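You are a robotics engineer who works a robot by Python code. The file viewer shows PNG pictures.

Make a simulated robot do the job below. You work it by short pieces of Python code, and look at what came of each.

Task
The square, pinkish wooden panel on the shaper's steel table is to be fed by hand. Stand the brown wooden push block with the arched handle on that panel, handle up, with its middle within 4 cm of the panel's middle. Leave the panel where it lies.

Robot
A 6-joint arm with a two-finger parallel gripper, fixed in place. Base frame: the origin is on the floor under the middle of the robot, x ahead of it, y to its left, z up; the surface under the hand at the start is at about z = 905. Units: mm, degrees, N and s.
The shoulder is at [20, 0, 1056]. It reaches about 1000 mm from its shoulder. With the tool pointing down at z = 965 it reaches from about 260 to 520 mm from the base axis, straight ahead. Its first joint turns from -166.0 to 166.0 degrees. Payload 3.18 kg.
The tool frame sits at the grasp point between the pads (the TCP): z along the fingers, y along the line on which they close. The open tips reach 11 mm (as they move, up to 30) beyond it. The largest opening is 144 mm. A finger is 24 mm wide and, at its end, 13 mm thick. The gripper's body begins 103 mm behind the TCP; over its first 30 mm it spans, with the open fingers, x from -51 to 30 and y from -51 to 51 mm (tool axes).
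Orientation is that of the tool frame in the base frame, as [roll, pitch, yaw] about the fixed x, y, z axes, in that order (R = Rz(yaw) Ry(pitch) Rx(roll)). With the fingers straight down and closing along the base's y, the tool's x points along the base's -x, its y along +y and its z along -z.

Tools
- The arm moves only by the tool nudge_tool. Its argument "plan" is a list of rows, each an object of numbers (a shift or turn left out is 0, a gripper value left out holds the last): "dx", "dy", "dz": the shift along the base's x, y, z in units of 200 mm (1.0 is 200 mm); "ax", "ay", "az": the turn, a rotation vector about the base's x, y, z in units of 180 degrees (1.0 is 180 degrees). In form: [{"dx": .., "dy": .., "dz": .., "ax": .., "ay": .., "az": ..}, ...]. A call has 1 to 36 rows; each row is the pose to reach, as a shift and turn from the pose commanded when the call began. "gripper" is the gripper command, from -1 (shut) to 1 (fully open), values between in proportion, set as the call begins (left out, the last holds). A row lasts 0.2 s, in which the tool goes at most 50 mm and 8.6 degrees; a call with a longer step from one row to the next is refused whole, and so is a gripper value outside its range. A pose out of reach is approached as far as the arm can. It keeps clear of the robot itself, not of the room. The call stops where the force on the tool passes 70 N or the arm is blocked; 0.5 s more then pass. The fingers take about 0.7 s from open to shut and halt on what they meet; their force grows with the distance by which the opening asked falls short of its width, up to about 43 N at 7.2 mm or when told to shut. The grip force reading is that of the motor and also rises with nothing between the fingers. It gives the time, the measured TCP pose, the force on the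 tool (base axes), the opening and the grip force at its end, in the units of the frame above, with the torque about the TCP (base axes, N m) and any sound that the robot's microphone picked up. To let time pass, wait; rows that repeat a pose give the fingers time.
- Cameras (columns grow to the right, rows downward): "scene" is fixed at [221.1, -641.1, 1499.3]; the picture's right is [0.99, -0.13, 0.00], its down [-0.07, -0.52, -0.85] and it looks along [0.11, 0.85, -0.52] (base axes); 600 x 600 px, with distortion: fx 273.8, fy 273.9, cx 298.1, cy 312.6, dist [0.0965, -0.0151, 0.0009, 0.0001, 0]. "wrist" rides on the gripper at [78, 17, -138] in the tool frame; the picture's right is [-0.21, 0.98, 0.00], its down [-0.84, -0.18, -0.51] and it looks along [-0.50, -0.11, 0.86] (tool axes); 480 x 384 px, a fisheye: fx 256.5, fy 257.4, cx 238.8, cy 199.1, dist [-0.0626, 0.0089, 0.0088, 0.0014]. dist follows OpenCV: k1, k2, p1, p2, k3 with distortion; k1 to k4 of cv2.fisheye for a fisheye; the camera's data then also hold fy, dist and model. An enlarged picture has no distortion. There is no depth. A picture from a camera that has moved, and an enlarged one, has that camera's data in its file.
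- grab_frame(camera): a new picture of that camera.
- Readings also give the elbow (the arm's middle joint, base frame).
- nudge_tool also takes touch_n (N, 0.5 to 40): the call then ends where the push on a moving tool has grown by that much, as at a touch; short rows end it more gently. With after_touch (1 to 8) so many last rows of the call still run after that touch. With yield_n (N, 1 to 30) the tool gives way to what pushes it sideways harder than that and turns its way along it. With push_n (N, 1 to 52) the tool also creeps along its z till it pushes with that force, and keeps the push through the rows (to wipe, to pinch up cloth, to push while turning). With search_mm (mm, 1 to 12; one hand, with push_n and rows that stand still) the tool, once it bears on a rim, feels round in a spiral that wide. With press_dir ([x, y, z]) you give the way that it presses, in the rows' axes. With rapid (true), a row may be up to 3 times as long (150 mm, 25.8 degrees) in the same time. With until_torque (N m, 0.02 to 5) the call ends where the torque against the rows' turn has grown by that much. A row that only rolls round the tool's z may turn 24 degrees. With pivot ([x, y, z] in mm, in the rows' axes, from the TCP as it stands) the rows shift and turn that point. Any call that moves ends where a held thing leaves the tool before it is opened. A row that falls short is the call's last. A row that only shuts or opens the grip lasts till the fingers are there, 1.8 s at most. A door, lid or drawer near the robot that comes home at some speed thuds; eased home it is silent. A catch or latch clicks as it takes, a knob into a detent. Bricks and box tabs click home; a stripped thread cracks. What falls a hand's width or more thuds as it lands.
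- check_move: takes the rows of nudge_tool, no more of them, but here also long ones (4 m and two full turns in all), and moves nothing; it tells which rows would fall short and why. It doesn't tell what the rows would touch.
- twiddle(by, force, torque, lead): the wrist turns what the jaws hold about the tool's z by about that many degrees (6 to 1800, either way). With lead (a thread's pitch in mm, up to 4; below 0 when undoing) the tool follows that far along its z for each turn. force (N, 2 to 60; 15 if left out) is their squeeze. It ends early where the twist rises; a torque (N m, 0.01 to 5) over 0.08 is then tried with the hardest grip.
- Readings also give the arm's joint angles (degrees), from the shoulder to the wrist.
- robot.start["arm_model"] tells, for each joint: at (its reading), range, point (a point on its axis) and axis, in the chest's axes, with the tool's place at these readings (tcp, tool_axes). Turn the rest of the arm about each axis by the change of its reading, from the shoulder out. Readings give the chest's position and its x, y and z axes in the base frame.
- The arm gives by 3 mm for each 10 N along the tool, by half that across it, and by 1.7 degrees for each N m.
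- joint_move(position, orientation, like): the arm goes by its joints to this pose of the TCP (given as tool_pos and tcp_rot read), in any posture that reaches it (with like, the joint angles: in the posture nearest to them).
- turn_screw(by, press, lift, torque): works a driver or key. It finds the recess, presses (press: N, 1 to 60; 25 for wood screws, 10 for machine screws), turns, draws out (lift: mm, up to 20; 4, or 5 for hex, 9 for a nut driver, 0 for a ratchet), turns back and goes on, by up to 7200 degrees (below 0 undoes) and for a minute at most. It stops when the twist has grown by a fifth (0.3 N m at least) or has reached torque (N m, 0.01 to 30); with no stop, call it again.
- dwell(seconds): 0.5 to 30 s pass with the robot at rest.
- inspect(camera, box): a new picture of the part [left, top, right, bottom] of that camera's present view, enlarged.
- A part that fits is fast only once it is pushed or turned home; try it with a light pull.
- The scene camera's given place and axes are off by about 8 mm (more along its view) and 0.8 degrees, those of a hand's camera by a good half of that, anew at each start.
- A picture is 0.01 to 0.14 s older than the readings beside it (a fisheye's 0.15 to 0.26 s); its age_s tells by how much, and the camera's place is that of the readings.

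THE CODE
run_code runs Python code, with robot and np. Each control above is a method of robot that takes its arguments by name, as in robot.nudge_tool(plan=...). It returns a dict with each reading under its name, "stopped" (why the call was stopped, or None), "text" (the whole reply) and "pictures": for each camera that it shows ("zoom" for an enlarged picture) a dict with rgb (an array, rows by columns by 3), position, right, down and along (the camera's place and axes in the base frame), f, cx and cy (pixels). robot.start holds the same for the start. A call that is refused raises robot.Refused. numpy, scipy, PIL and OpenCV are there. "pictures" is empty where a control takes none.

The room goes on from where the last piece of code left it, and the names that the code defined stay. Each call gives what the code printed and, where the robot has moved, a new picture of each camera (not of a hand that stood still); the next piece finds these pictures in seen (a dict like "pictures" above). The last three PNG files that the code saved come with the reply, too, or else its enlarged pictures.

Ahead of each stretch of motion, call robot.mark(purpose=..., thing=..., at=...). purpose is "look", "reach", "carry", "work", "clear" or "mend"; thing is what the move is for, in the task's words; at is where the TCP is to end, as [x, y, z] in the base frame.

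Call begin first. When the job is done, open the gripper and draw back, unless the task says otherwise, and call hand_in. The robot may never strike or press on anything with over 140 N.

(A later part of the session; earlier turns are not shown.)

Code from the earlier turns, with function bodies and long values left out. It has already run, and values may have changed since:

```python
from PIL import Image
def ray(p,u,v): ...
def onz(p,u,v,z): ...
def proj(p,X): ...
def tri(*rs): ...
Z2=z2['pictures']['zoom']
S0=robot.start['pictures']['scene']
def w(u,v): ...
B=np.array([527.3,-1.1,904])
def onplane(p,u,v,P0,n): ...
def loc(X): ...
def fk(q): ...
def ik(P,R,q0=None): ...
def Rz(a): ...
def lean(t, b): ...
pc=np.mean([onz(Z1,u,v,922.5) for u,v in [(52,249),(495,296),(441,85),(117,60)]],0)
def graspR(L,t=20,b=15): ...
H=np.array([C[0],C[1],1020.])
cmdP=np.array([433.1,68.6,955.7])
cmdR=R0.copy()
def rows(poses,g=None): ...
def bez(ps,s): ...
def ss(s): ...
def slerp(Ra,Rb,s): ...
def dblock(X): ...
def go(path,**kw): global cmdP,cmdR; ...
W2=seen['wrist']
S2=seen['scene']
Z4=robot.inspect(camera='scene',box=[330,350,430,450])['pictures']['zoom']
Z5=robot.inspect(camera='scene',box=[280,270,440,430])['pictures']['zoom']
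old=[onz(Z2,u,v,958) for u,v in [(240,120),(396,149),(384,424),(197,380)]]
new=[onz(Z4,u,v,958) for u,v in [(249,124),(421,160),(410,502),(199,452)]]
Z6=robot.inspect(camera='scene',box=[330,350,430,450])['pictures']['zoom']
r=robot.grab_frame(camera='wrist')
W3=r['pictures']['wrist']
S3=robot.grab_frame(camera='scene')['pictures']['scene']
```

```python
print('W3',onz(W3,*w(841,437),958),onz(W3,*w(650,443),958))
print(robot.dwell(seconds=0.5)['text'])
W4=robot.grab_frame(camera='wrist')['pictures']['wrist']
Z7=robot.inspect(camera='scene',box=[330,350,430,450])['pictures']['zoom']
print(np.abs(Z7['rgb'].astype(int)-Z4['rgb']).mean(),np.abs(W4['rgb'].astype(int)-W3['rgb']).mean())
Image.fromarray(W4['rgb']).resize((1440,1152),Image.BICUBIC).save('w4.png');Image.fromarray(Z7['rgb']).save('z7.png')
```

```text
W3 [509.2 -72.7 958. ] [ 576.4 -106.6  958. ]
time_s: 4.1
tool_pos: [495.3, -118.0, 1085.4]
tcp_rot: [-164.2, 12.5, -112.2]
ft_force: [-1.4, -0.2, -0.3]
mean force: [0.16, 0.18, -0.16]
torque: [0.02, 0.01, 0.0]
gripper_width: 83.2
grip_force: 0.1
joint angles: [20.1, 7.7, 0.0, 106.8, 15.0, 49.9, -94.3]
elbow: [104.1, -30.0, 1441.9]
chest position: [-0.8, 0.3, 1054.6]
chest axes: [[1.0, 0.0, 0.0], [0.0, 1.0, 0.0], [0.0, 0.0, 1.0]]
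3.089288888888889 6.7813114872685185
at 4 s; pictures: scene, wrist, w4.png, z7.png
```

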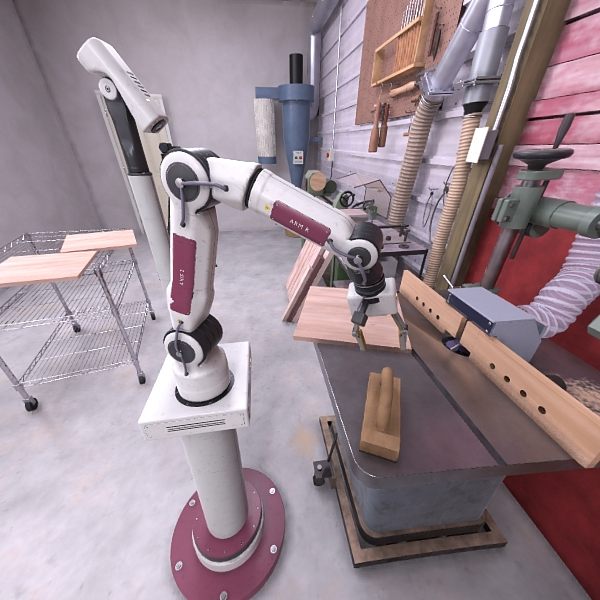

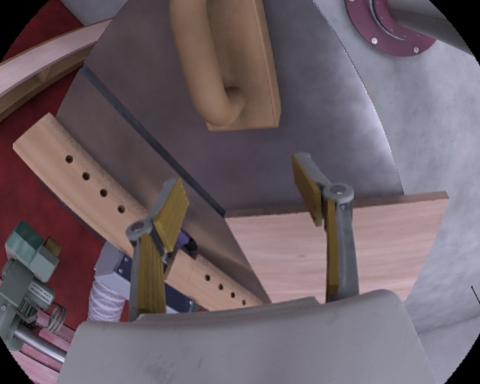

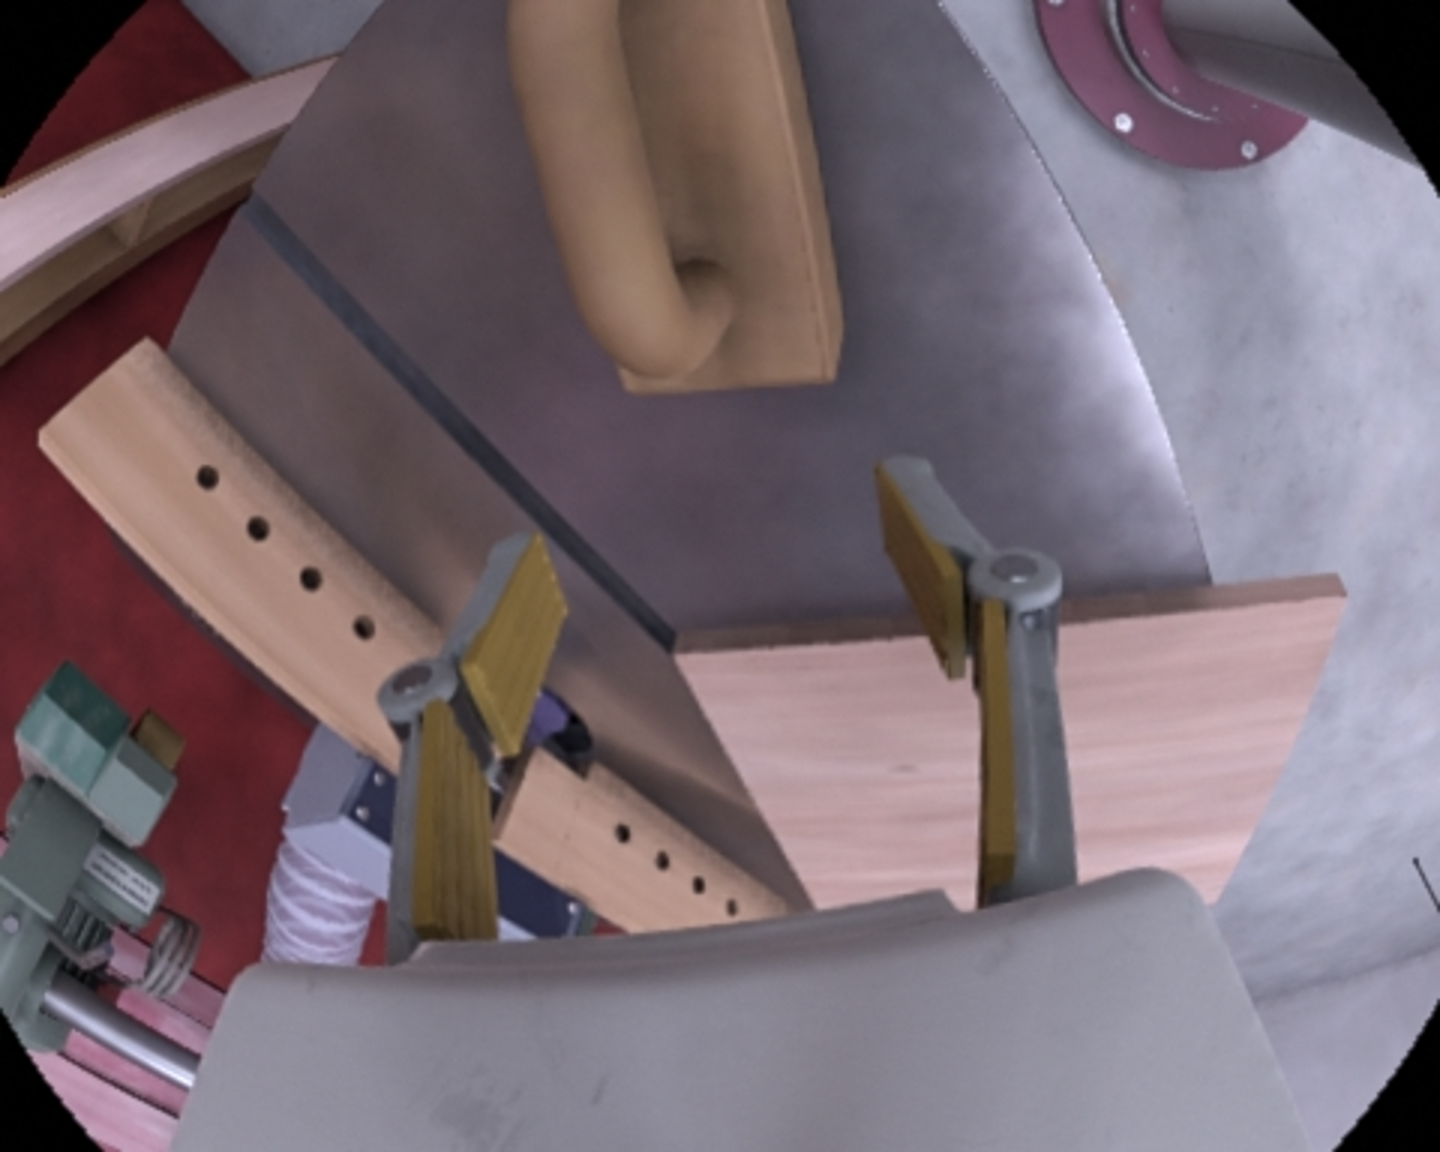

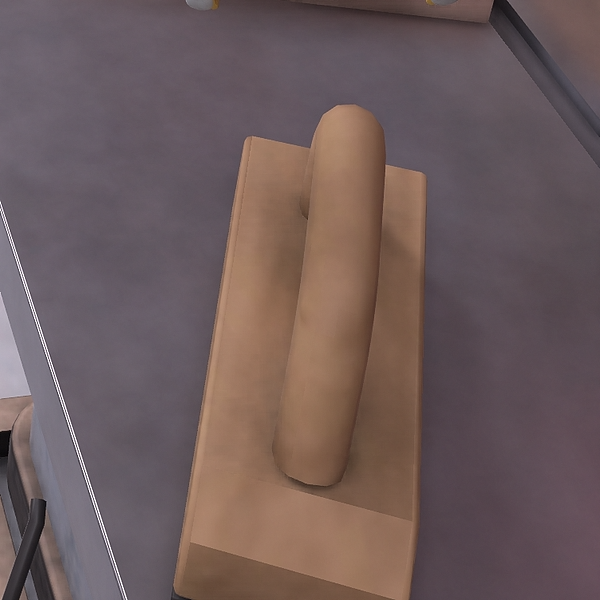

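```python
W5=robot.grab_frame(camera='wrist')['pictures']['wrist']
Z8=robot.inspect(camera='scene',box=[330,350,430,450])['pictures']['zoom']
Z9=robot.inspect(camera='scene',box=[330,362,432,464])['pictures']['zoom']
print(np.abs(Z8['rgb'].astype(int)-Z7['rgb']).mean(),np.abs(W4['rgb'].astype(int)-W5['rgb']).mean())
new=[onz(Z7,u,v,958) for u,v in [(250,136),(423,172),(412,521),(199,471)]]
for a,b in zip(old,new): print(a,b,b-a)
print('W4',onz(W4,*w(826,380),958),onz(W4,*w(627,391),958),onz(W4,*w(762,0),958))
Image.fromarray(W5['rgb']).resize((1440,1152),Image.BICUBIC).save('w5.png');Image.fromarray(Z9['rgb']).save('z9.png')
```

```text
0.8867166666666667 3.3230902777777778
[524.5  -5.2 958. ] [495.1 -99.5 958. ] [-29.4 -94.3   0. ]
[593.8 -37.1 958. ] [ 563.8 -131.4  958. ] [-30.  -94.3   0. ]
[ 515.1 -202.   958. ] [ 483.8 -296.2  958. ] [-31.3 -94.2   0. ]
[ 446.7 -169.5  958. ] [ 414.7 -266.6  958. ] [-32.  -97.1   0. ]
W4 [500.7 -95.8 958. ] [ 568.2 -130.   958. ] [ 439.2 -217.7  958. ]
at 4 s; pictures: w5.png, z9.png
```

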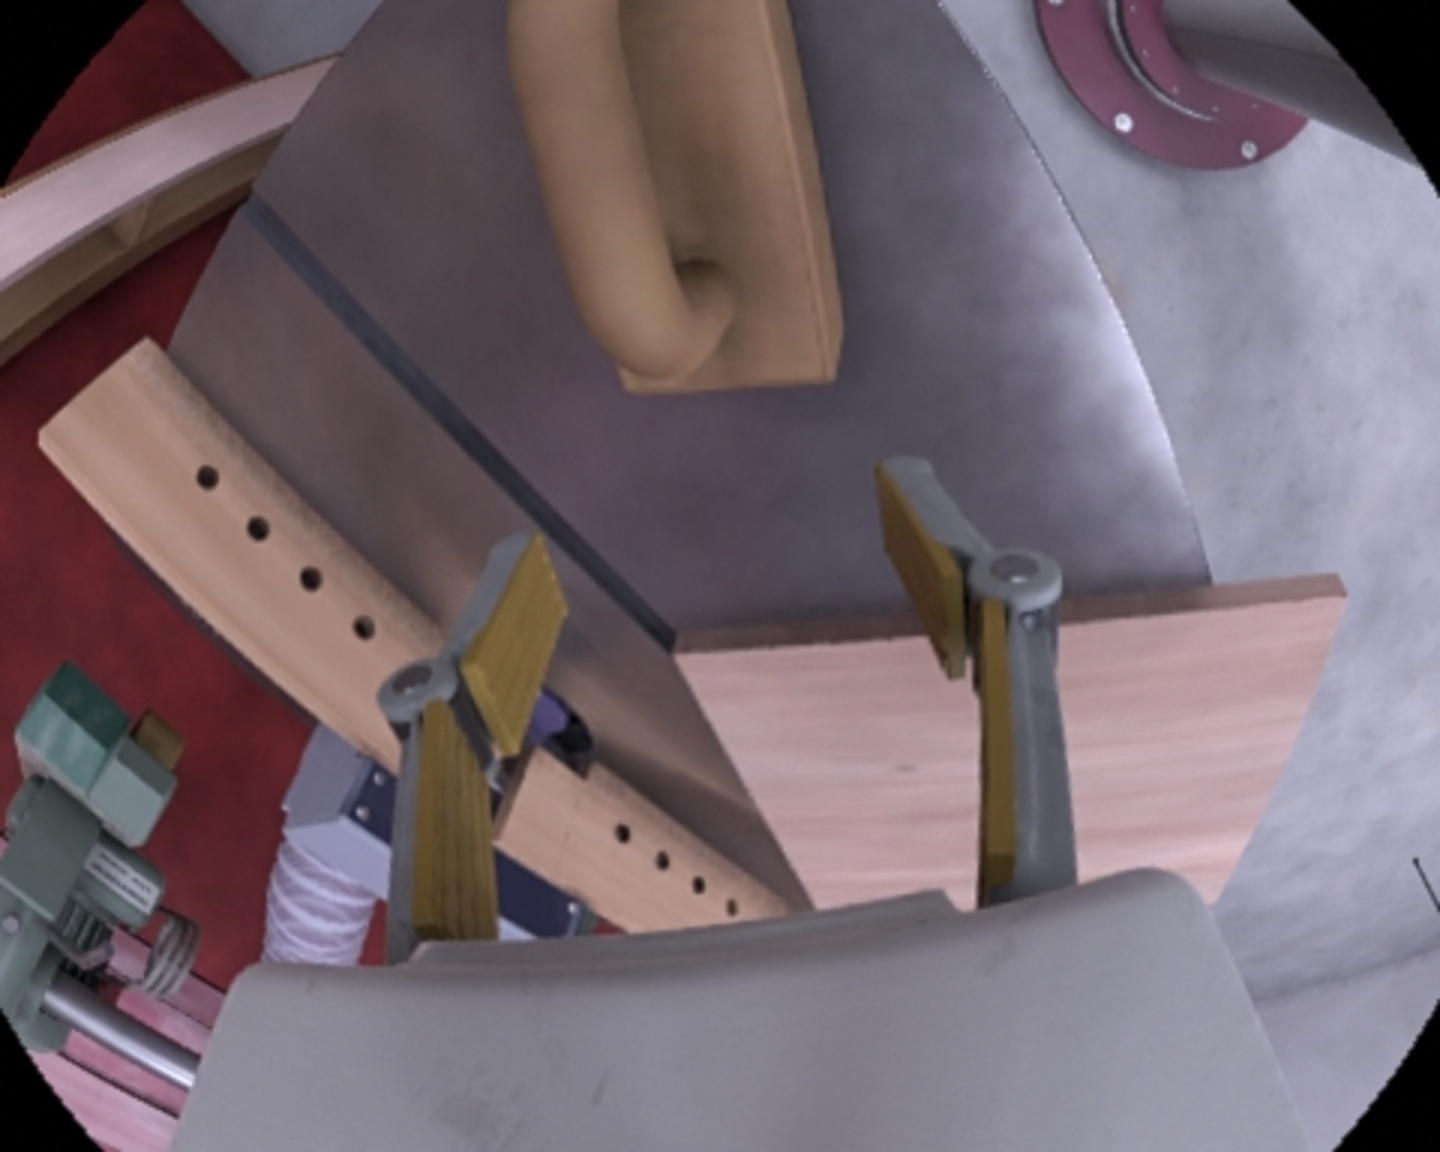

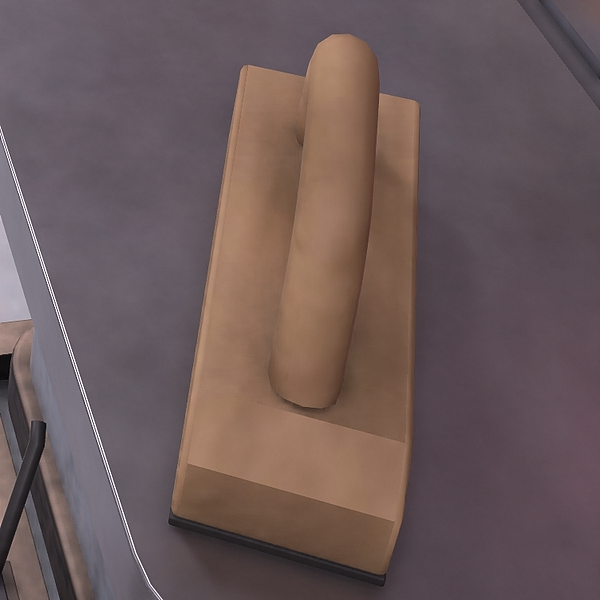

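```python
C=np.array([489.,-205.3,904]);a=np.radians(63.8);L=np.array([np.cos(a),np.sin(a),0]);N=np.array([L[1],-L[0],0])
for uv in [(572,100),(599,200),(564,20)]: print('w',loc(onz(W5,*w(*uv),1020)))
for uv in [(334,200),(341,120)]: print('s',loc(onz(Z9,*uv,1020)))
print('feet',loc(onz(Z9,305,384,958)),loc(onz(W5,*w(697,258),958)),'near bottom',loc(onz(Z9,168,524,904)),loc(onz(Z9,384,586,904)))
Rg=graspR(L,20,10);H=np.array([C[0],C[1],1020.]);Pg=H-6*Rg[:,2]
n=9
ctrl=[cmdP,cmdP+[-15,-50,0],Pg-62*Rg[:,2],Pg]
path=[(bez(ctrl,ss(i/n)),slerp(cmdR,Rg,ss(i/n))) for i in range(1,n+1)]
q=None
for P,R in path:
    q,c=ik(P,R,q)
    pts=[P+R@np.array([x,y,z]) for x in(-12,12) for y,z in((-41,-20),(41,-20),(-41,0),(41,0),(-41,26),(41,26),(-54,26),(54,26))]
    print(P,q,round(min(map(dblock,pts))),round(min(p[2] for p in pts)))
print(ik(Pg+[0,0,50],Rg)[0], ik([pc[0],pc[1],1076],Rz(8.5)@Rg)[0])
print(robot.check_move(plan=rows(path))['text'])
```

```text
w [ -15.9   -0.  1020. ]
w [  12.1    0.2 1020. ]
w [ -37.3   -3.5 1020. ]
s [ -35.    -2.8 1020. ]
s [   8.5   -2.9 1020. ]
feet [-70.3  -1.2 958. ] [ 52.6  -1.1 958. ] near bottom [-107.2  -41.2  904. ] [-105.9   38.3  904. ]
[ 493.5 -122.8 1084.8] [ 20.8   7.7   0.  107.   15.1  49.9 -95. ] 35 1043
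[ 489.5 -136.1 1084.7] [ 22.6   7.8   0.  106.8  15.5  50.2 -97. ] 35 1043
[ 484.2 -154.2 1083.7] [ 25.1   8.1  -0.  106.6  16.1  50.6 -99.7] 34 1042
[ 479.3 -173.2 1080.3] [  27.6    8.7    0.   106.5   16.7   50.6 -102.4] 32 1039
[ 476.6 -189.3 1072.7] [  29.5    9.7    0.   106.5   17.3   49.9 -104.8] 28 1031
[ 477.2 -200.  1060.4] [  30.6   11.    -0.   107.    17.8   48.3 -106.6] 23 1019
[ 480.7 -205.  1045.1] [  30.8   12.5    0.   107.7   18.3   46.  -107.6] 24 1003
[ 485.  -205.9 1031.4] [  30.6   13.8    0.   108.4   18.8   43.9 -108.1] 21 989
[ 487.  -205.7 1025.6] [  30.4   14.4   -0.   108.7   19.    43.  -108.2] 19 984
[  30.4   11.6   -0.   103.4   16.6   50.7 -104.9] [-29.2  22.7  -0.   87.1  -4.7  50.7 -42.4]
every row is in reach
at 4 s; pictures: scene, wrist
```

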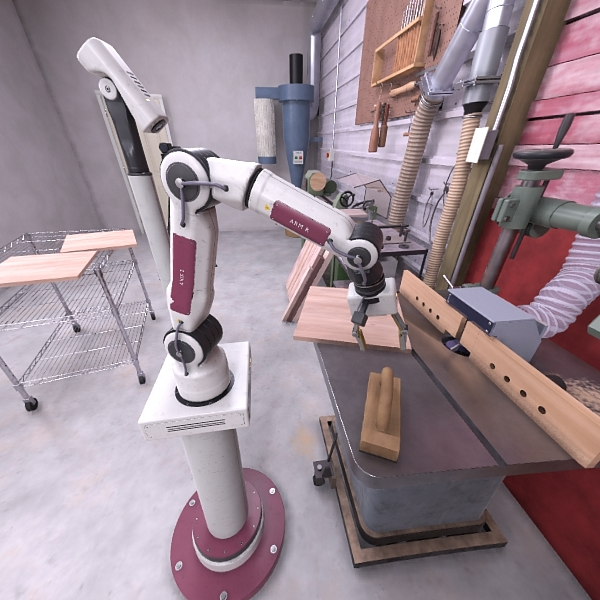

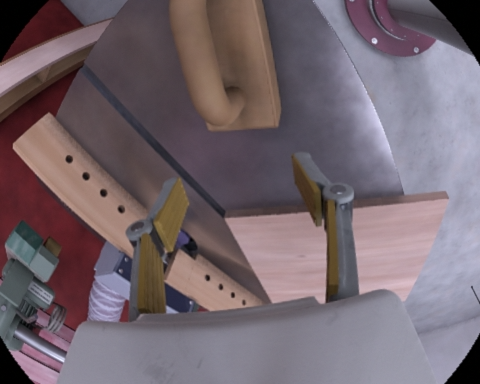

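```python
Pg=Pg-1.0*N
ctrl=[cmdP,cmdP+[-15,-50,0],Pg-62*Rg[:,2],Pg]
path=[(bez(ctrl,ss(i/n)),slerp(cmdR,Rg,ss(i/n))) for i in range(1,n+1)]
robot.mark(purpose='reach',thing='brown wooden push block',at=[float(v) for v in Pg])
r=go(path)
Za=robot.inspect(camera='scene',box=[330,340,450,460])['pictures']['zoom']
Wa=robot.grab_frame(camera='wrist')['pictures']['wrist']
Image.fromarray(Za['rgb']).save('za.png');Image.fromarray(Wa['rgb']).resize((960,768),Image.BICUBIC).save('wa.png')
print(2*proj(Wa,H),2*proj(Wa,H+13*Rg[:,1]),2*proj(Wa,H-13*Rg[:,1]))
```

```text
time_s: 6.3
tool_pos: [485.9, -205.5, 1026.3]
tcp_rot: [-163.5, 11.4, -112.6]
ft_force: [0.4, 0.7, -0.6]
torque: [0.0, -0.02, 0.04]
gripper_width: 83.2
grip_force: 0.0
joint angles: [30.5, 14.3, 0.0, 108.8, 19.3, 43.3, -108.8]
elbow: [134.8, -68.3, 1426.3]
joints allow a turn about the tool's z of: [280.0, -60.0]
chest position: [-0.8, 0.3, 1054.6]
chest axes: [[1.0, 0.0, 0.0], [0.0, 1.0, 0.0], [0.0, 0.0, 1.0]]
[477.7 380.6] [517.1 373.3] [438.9 387.9]
at 6 s; pictures: scene, wrist, za.png, wa.png
```

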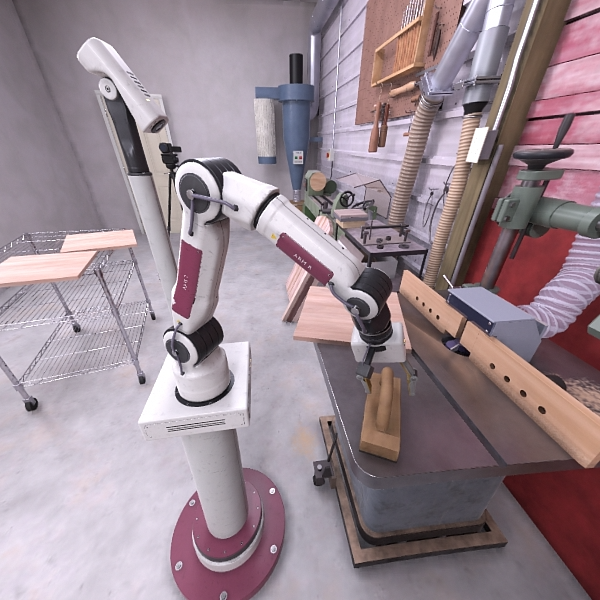

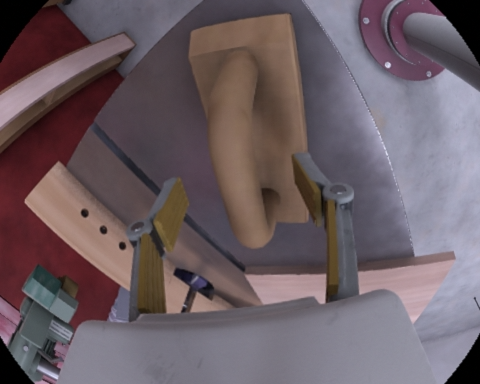

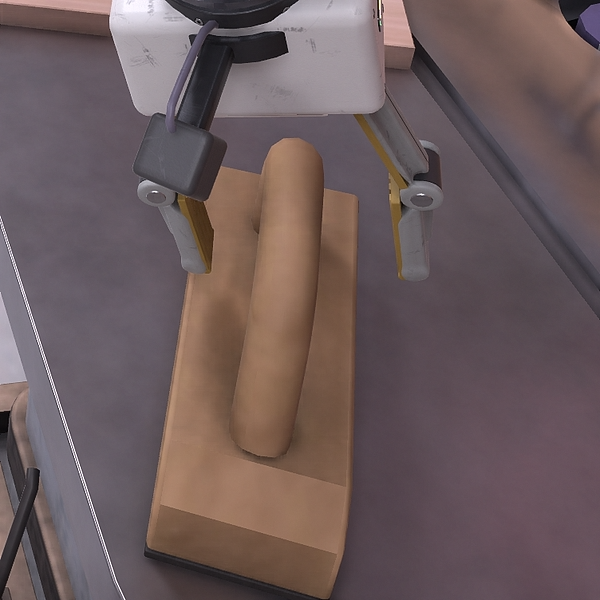

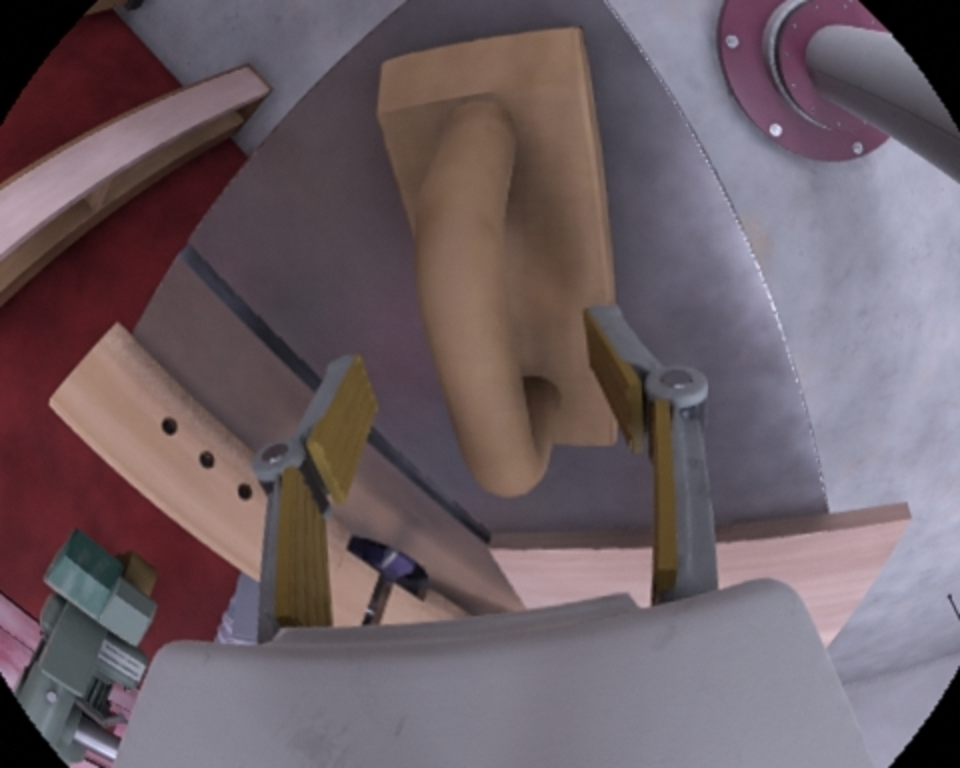

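```python
r=go([(cmdP.copy(),cmdR.copy())],gripper=-1)
Zb=robot.inspect(camera='scene',box=[330,340,450,460])['pictures']['zoom']
Wb=robot.grab_frame(camera='wrist')['pictures']['wrist']
Image.fromarray(Zb['rgb']).save('zb.png');Image.fromarray(Wb['rgb']).resize((960,768),Image.BICUBIC).save('wb.png')
```

```text
time_s: 7.8
tool_pos: [486.4, -205.4, 1025.9]
tcp_rot: [-163.4, 11.3, -112.9]
ft_force: [-0.4, -1.5, 0.0]
mean force: [-0.79, -0.4, 0.31]
torque: [0.05, -0.1, -0.03]
gripper_width: 26.0
grip_force: 42.9
joint angles: [30.4, 14.3, 0.0, 108.9, 19.1, 43.0, -108.4]
elbow: [134.8, -68.3, 1426.3]
joints allow a turn about the tool's z of: [280.0, -60.0]
chest position: [-0.8, 0.3, 1054.6]
chest axes: [[1.0, 0.0, 0.0], [0.0, 1.0, 0.0], [0.0, 0.0, 1.0]]
at 8 s; pictures: scene, wrist, zb.png, wb.png
```

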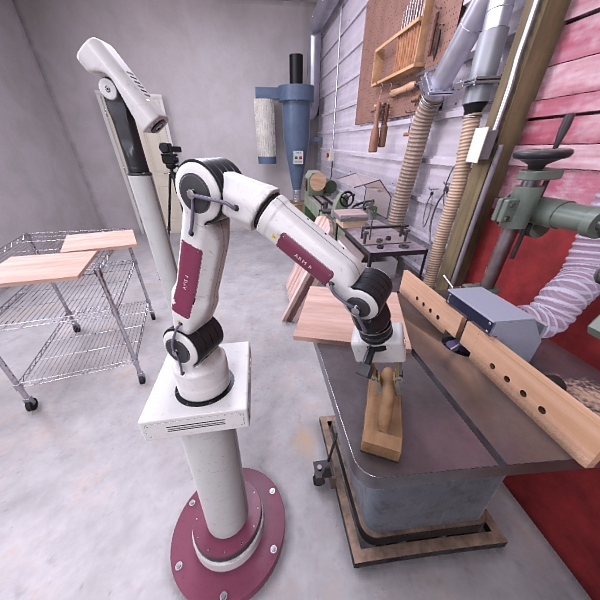

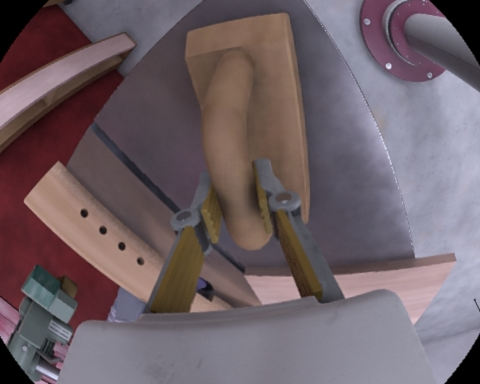

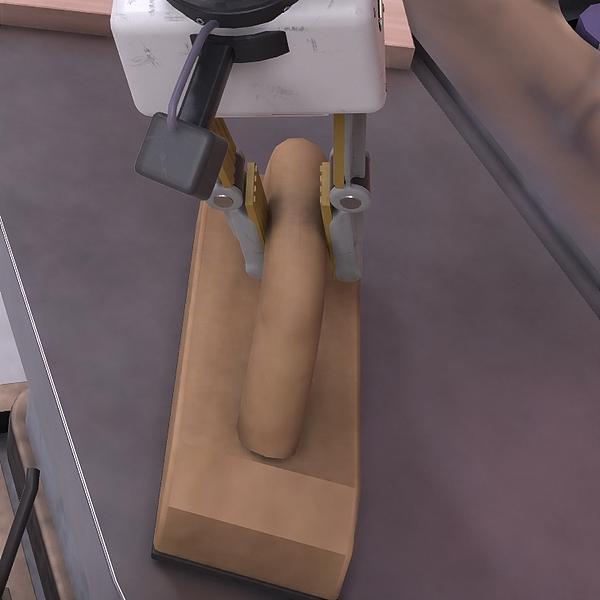

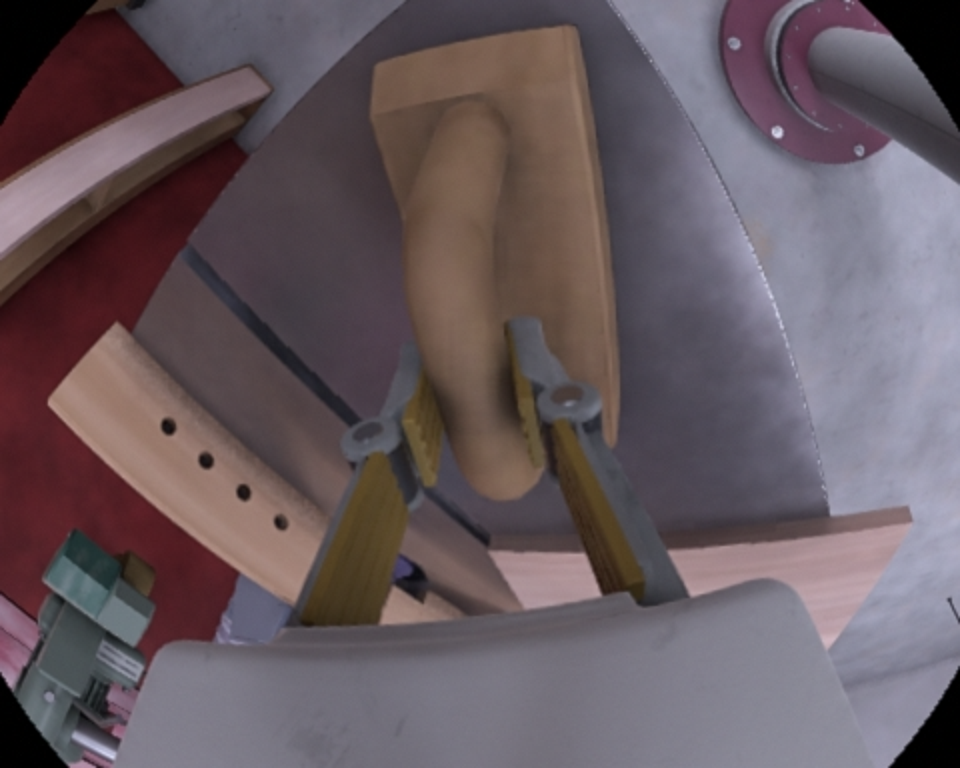

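```python
PC=np.array([559.,282,922.5]);Rp=Rz(7)@Rg
Pp=PC+Rz(7)@(Pg-C)
print(Pp)
Pab=Pp+[0,0,16]
n=22
ctrl=[cmdP,cmdP+[0,0,75],cmdP+[5,35,75],Pab+[-8,-55,25],Pab+[0,0,25],Pab]
sg=np.linspace(0,1,400);pts=np.array([bez(ctrl,s) for s in sg]);al=np.r_[0,np.cumsum(np.linalg.norm(np.diff(pts,axis=0),axis=1))]
path=[]
for i in range(1,n+1):
    s=np.interp(ss(i/n)*al[-1],al,sg);P=bez(ctrl,s)
    path.append((P,slerp(cmdR,Rp,(P[1]-cmdP[1])/(Pab[1]-cmdP[1]))))
q=None;mx=0
for P,R in path:
    q,c=ik(P,R,q);print(P,q);mx=max(mx,q[5])
t=robot.check_move(plan=rows(path))['text'];print(t)
if 'every row is in reach' in t and mx<54.5:
    robot.mark(purpose='carry',thing='brown wooden push block',at=[float(v) for v in Pp])
    r=go(path)
    Zc=robot.inspect(camera='scene',box=[285,235,425,375])['pictures']['zoom']
    Wc=robot.grab_frame(camera='wrist')['pictures']['wrist']
    Image.fromarray(Zc['rgb']).save('zc.png');Image.fromarray(Wc['rgb']).resize((960,768),Image.BICUBIC).save('wc.png')
```

```text
[ 556.1  281.7 1044.1]
[ 486.1 -205.2 1028.8] [  30.4   14.    -0.   108.6   18.8   43.5 -108. ]
[ 486.2 -204.6 1038. ] [  30.3   13.4   -0.   107.7   18.3   44.8 -107.3]
[ 486.7 -201.1 1052.1] [  29.9   12.4   -0.   106.5   17.5   46.8 -105.9]
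[ 488.4 -188.9 1066.8] [  28.4   11.1    0.   105.7   16.6   48.6 -103.5]
[ 491.4 -167.8 1076.8] [  25.8    9.7    0.   105.8   15.5   49.3 -100.4]
[ 495.2 -141.6 1082.8] [ 22.4   8.4   0.  106.3  14.4  49.2 -96.6]
[ 499.5 -111.9 1086.5] [ 18.4   7.5  -0.  106.9  13.   48.8 -92.4]
[ 504.1  -79.7 1088.6] [ 14.    6.8  -0.  107.4  11.5  48.2 -87.6]
[ 509.   -45.7 1089.8] [  9.2   6.5   0.  107.6   9.8  47.6 -82.4]
[ 514.1  -10.4 1090.1] [  4.3   6.6   0.  107.3   7.9  47.1 -77. ]
[ 519.2   25.4 1089.9] [ -0.6   7.2   0.  106.6   5.9  46.8 -71.5]
[ 524.4   61.3 1089.2] [ -5.4   8.2  -0.  105.4   3.9  46.6 -66.1]
[ 529.4   96.5 1088.1] [-10.    9.7   0.  103.8   2.1  46.6 -61. ]
[ 534.3  130.5 1086.7] [-14.1  11.4   0.  101.7   0.3  46.9 -56.4]
[ 539.   162.8 1085.1] [-17.8  13.3   0.   99.4  -1.2  47.3 -52.3]
[ 543.2  192.6 1083.1] [-21.1  15.3  -0.   96.9  -2.5  47.9 -48.8]
[ 547.1  219.5 1080.8] [-23.8  17.3   0.   94.3  -3.5  48.5 -45.9]
[ 550.5  242.7 1078. ] [-26.1  19.3   0.   92.   -4.3  49.1 -43.6]
[ 553.2  261.6 1074.6] [-27.8  20.9   0.   90.   -5.   49.5 -41.8]
[ 555.1  275.2 1069.8] [-29.   22.3  -0.   88.8  -5.4  49.5 -40.5]
[ 556.   281.3 1063.3] [-29.6  23.1   0.   88.7  -5.7  48.8 -39.9]
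[ 556.1  281.7 1060.1] [-29.6  23.2   0.   89.   -5.7  48.4 -39.8]
every row is in reach
time_s: 12.6
tool_pos: [555.7, 281.6, 1061.8]
tcp_rot: [-163.2, 11.1, -106.0]
ft_force: [-0.6, 0.3, -3.3]
torque: [-0.01, 0.02, 0.0]
gripper_width: 26.0
grip_force: 43.0
joint angles: [-29.7, 23.2, 0.0, 88.9, -6.1, 48.4, -39.5]
elbow: [182.9, 93.9, 1403.5]
joints allow a turn about the tool's z of: [210.0, -130.0]
chest position: [-0.7, 0.3, 1054.6]
chest axes: [[1.0, 0.0, -0.0001], [0.0, 1.0, 0.0], [0.0001, 0.0, 1.0]]
at 13 s; pictures: scene, wrist, zc.png, wc.png
```

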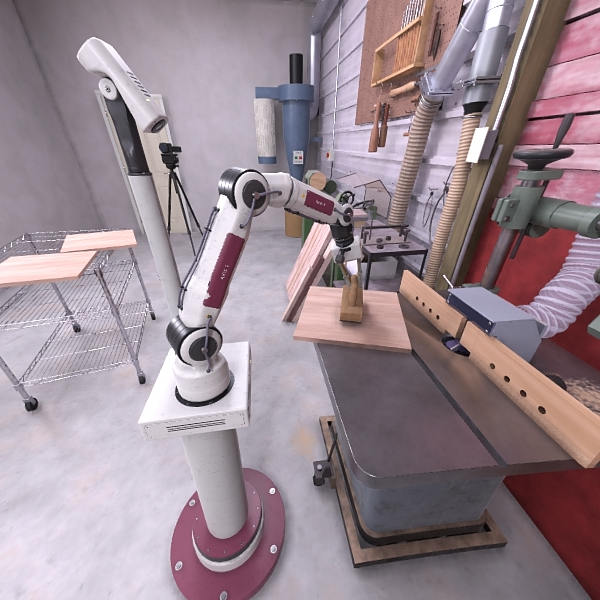

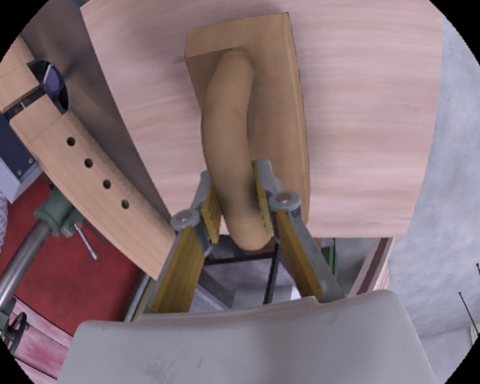

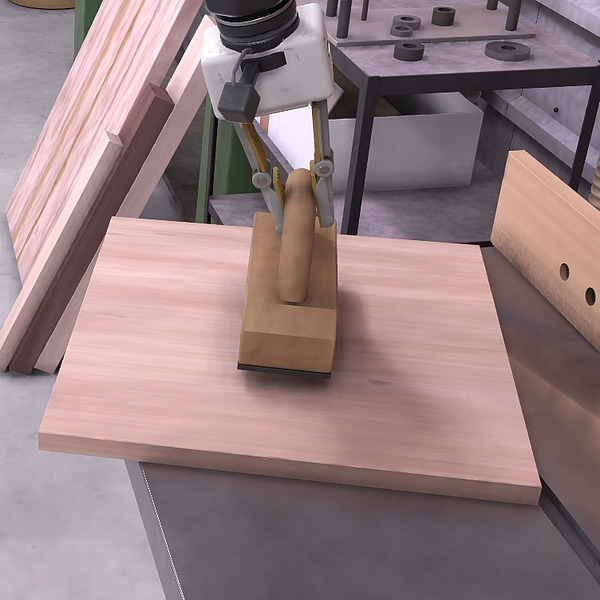

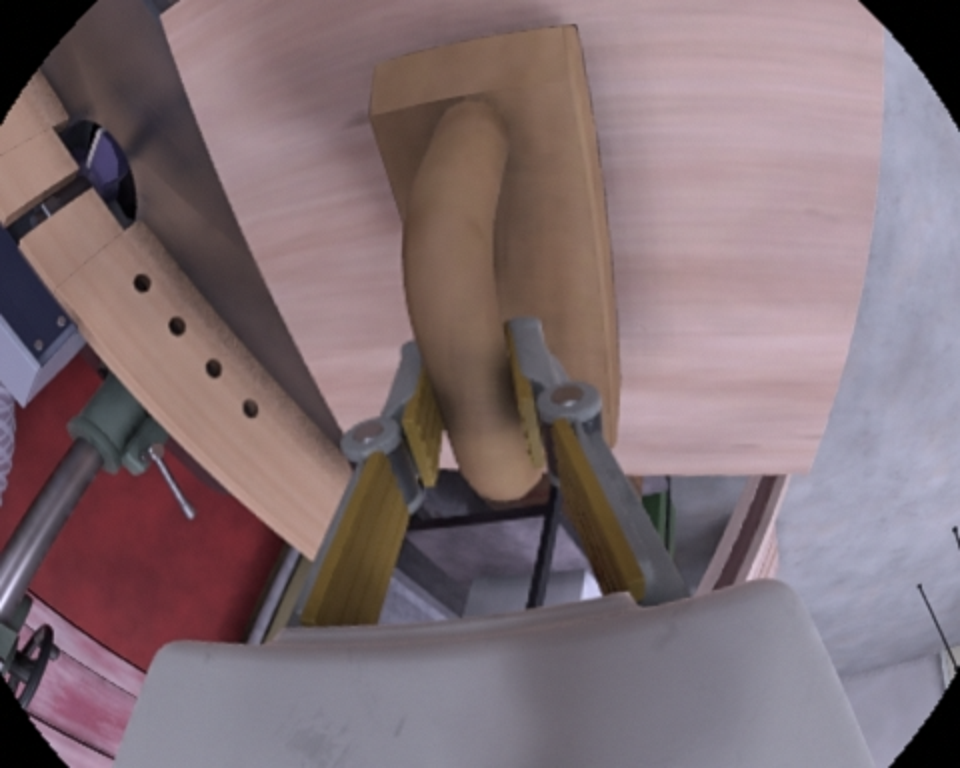

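```python
a1=onz(Wc,80.8,8.3,922.5);a2=onz(Wc,405.3,235.8,922.5);print(a1,a2,(a1+a2)/2)
cs=[onz(Zc,u,v,922.5) for u,v in [(38,432),(542,487),(480,245),(112,216)]];print(cs,np.mean(cs,0))
if np.linalg.norm((a1+a2)/2-PC)<15:
    P0=cmdP.copy()
    r=go([(P0+[0,0,-d],cmdR) for d in (5,9,12,14,16,18,20,22,24)],touch_n=4)
    Zd=robot.inspect(camera='scene',box=[300,245,400,345])['pictures']['zoom']
```

```text
[684.5  36.3 922.5] [438.8 543.7 922.5] [561.7 290.  922.5]
[array([304.3, 143.7, 922.5]), array([682.4,  22.6, 922.5]), array([810.6, 418.6, 922.5]), array([432.4, 539. , 922.5])] [557.4 281.  922.5]
time_s: 14.7
tool_pos: [555.9, 282.6, 1044.2]
tcp_rot: [-163.1, 11.2, -106.0]
ft_force: [-0.3, -0.2, -2.6]
torque: [0.08, -0.05, 0.05]
gripper_width: 26.0
grip_force: 43.5
joint angles: [-29.7, 23.8, 0.0, 90.9, -6.3, 45.7, -39.1]
elbow: [186.0, 93.7, 1401.4]
joints allow a turn about the tool's z of: [210.0, -130.0]
chest position: [-0.8, 0.3, 1054.6]
chest axes: [[1.0, 0.0, 0.0], [0.0, 1.0, 0.0], [0.0, 0.0, 1.0]]
stopped in row 8: the force on the tool changed by as much as was asked; the commanded pose now lies on the row's line, as far along as the tool got
at 15 s; pictures: scene, wrist, 038_zoom.png
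```

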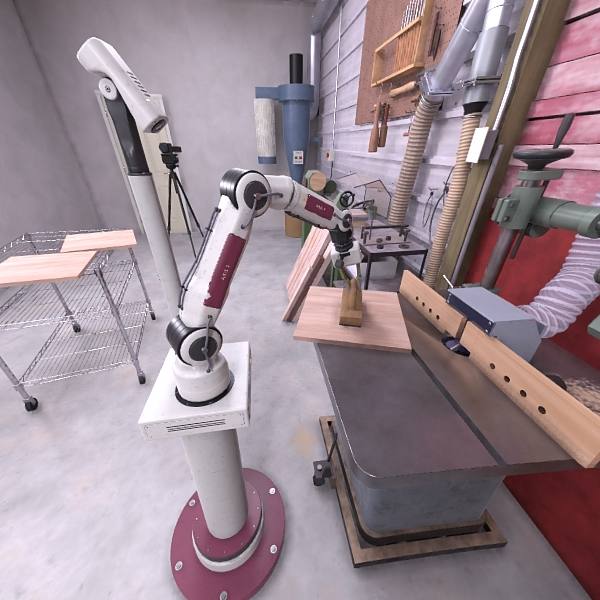

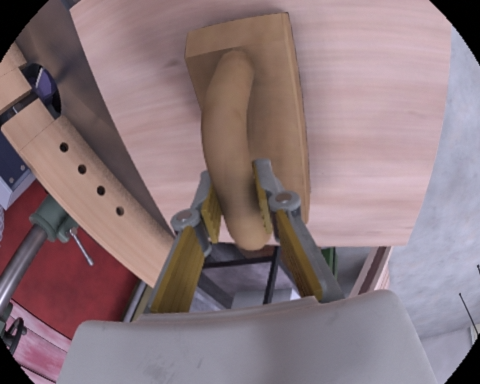

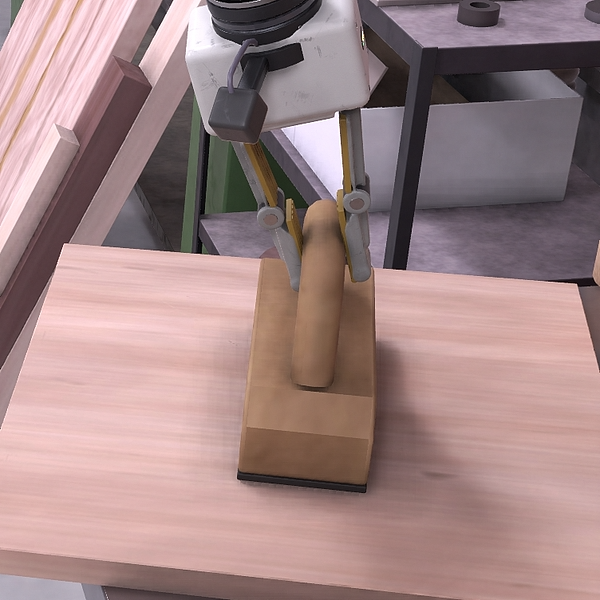

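```python
cmdP=np.array([P0[0],P0[1],1044.0])
Pe=cmdP-95*cmdR[:,2];Re=lean(5,20)@cmdR
print(ik(Pe,Re)[0])
n=7
back=[(cmdP+(Pe-cmdP)*ss(i/n),slerp(cmdR,Re,ss(i/n))) for i in range(1,n+1)]
t=robot.check_move(plan=rows(back))['text'];print(t)
robot.mark(purpose='clear',thing='brown wooden push block',at=[float(v) for v in Pe])
r=go([(cmdP.copy(),cmdR.copy())],gripper=0.4)
if r['gripper_width']>70 and 'every row' in t:
    r=go(back,gripper=1)
Ze=robot.inspect(camera='scene',box=[285,235,425,375])['pictures']['zoom']
We=robot.grab_frame(camera='wrist')['pictures']['wrist']
Image.fromarray(Ze['rgb']).save('ze.png');Image.fromarray(We['rgb']).resize((960,768),Image.BICUBIC).save('we.png')
```

```text
[-30.9  13.6  -0.   92.2  -7.3  50.1 -38. ]
every row is in reach
time_s: 16.1
tool_pos: [556.0, 282.1, 1044.1]
tcp_rot: [-163.3, 11.2, -106.0]
ft_force: [0.3, -0.3, -0.6]
mean force: [-0.29, -0.03, -0.56]
torque: [0.02, 0.0, 0.0]
gripper_width: 100.4
grip_force: 0.0
joint angles: [-29.6, 23.9, 0.0, 90.8, -6.0, 45.9, -39.4]
elbow: [190.8, 94.9, 1399.5]
joints allow a turn about the tool's z of: [210.0, -130.0]
chest position: [-0.8, 0.3, 1054.6]
chest axes: [[1.0, 0.0, 0.0], [0.0, 1.0, 0.0], [0.0, 0.0, 1.0]]
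time_s: 18.0
tool_pos: [524.4, 271.3, 1134.0]
tcp_rot: [-159.2, 14.0, -105.0]
ft_force: [-0.1, -0.1, 0.7]
torque: [-0.01, -0.02, 0.02]
gripper_width: 144.2
grip_force: 0.1
joint angles: [-31.0, 13.5, 0.0, 92.3, -7.5, 50.1, -37.8]
elbow: [129.9, 64.3, 1429.8]
joints allow a turn about the tool's z of: [210.0, -130.0]
chest position: [-0.8, 0.3, 1054.6]
chest axes: [[1.0, 0.0, 0.0], [0.0, 1.0, 0.0], [0.0, 0.0, 1.0]]
at 18 s; pictures: scene, wrist, ze.png, we.png
```

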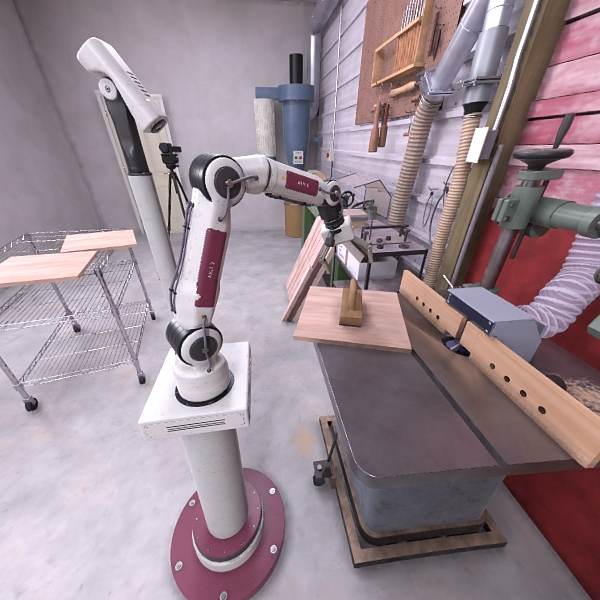

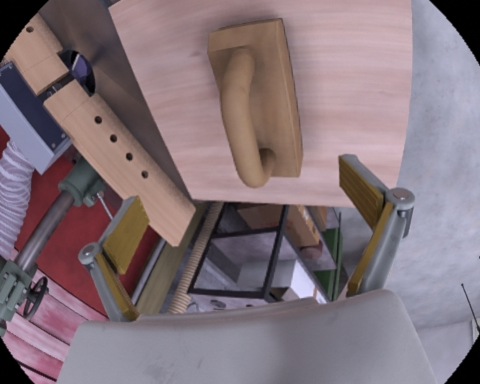

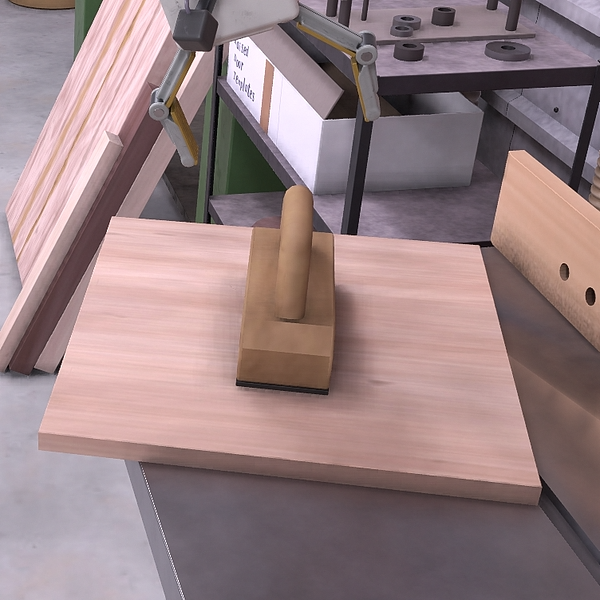

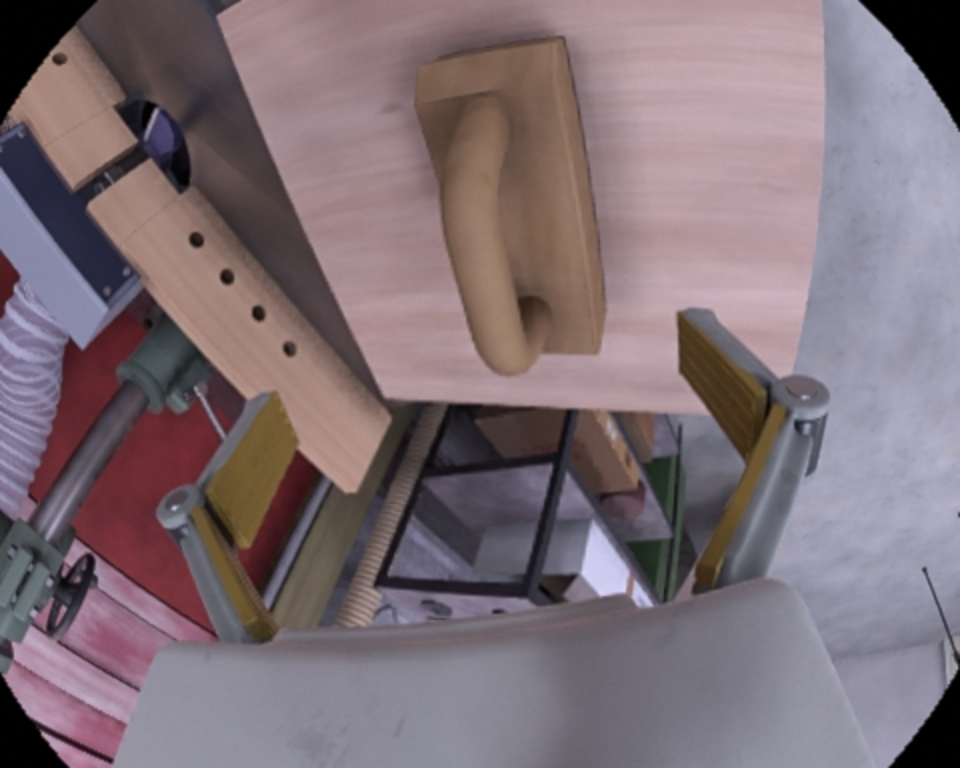

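```python
b=[onz(Ze,236,386,922.5),onz(Ze,328,395,922.5),onz(Ze,253,227,976.5),onz(Ze,334,233,976.5)]
print(b,np.mean(b,0),np.mean(cs,0),np.linalg.norm((np.mean(b,0)-np.mean(cs,0))[:2]))
robot.dwell(seconds=1.0)
Zf=robot.inspect(camera='scene',box=[285,235,425,375])['pictures']['zoom']
print(np.abs(Zf['rgb'].astype(int)-Ze['rgb'])[180:510].mean())
```

```text
[array([483.5, 189. , 922.5]), array([558.7, 165.3, 922.5]), array([547.8, 385.7, 976.5]), array([623.6, 362.5, 976.5])] [553.4 275.6 949.5] [557.4 281.  922.5] 6.686570237627641
0.9167188552188552
at 19 s; pictures: scene, wrist, 047_zoom.png
```

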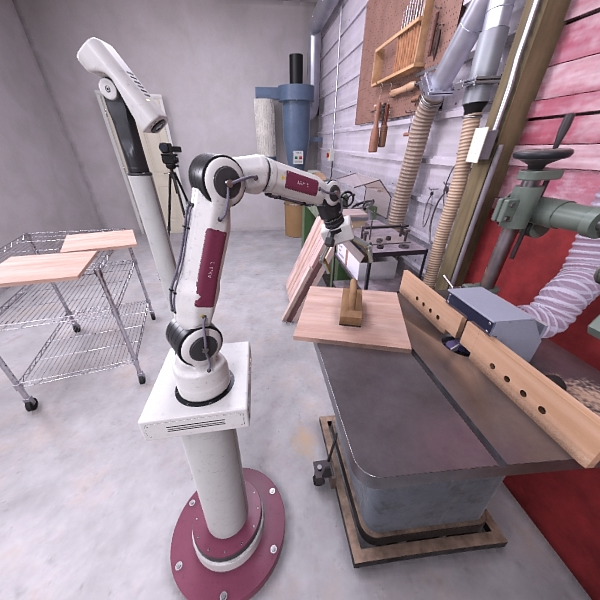

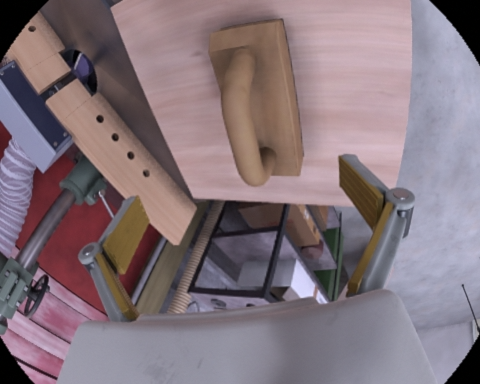

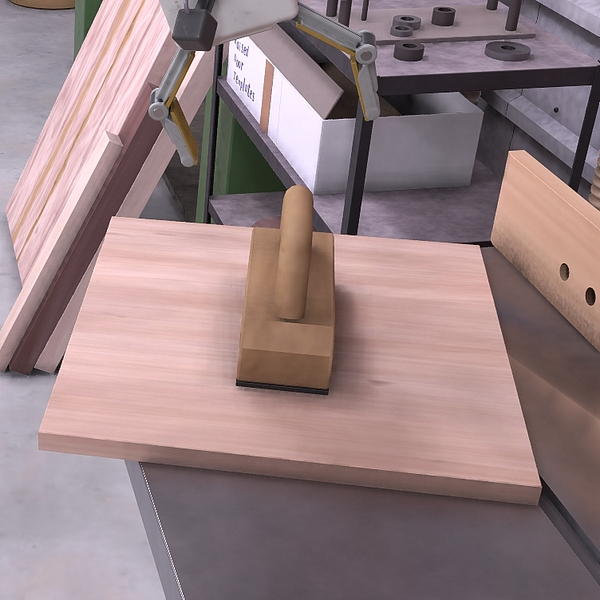

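Request:
hand_in()

```text
Handed in.
```

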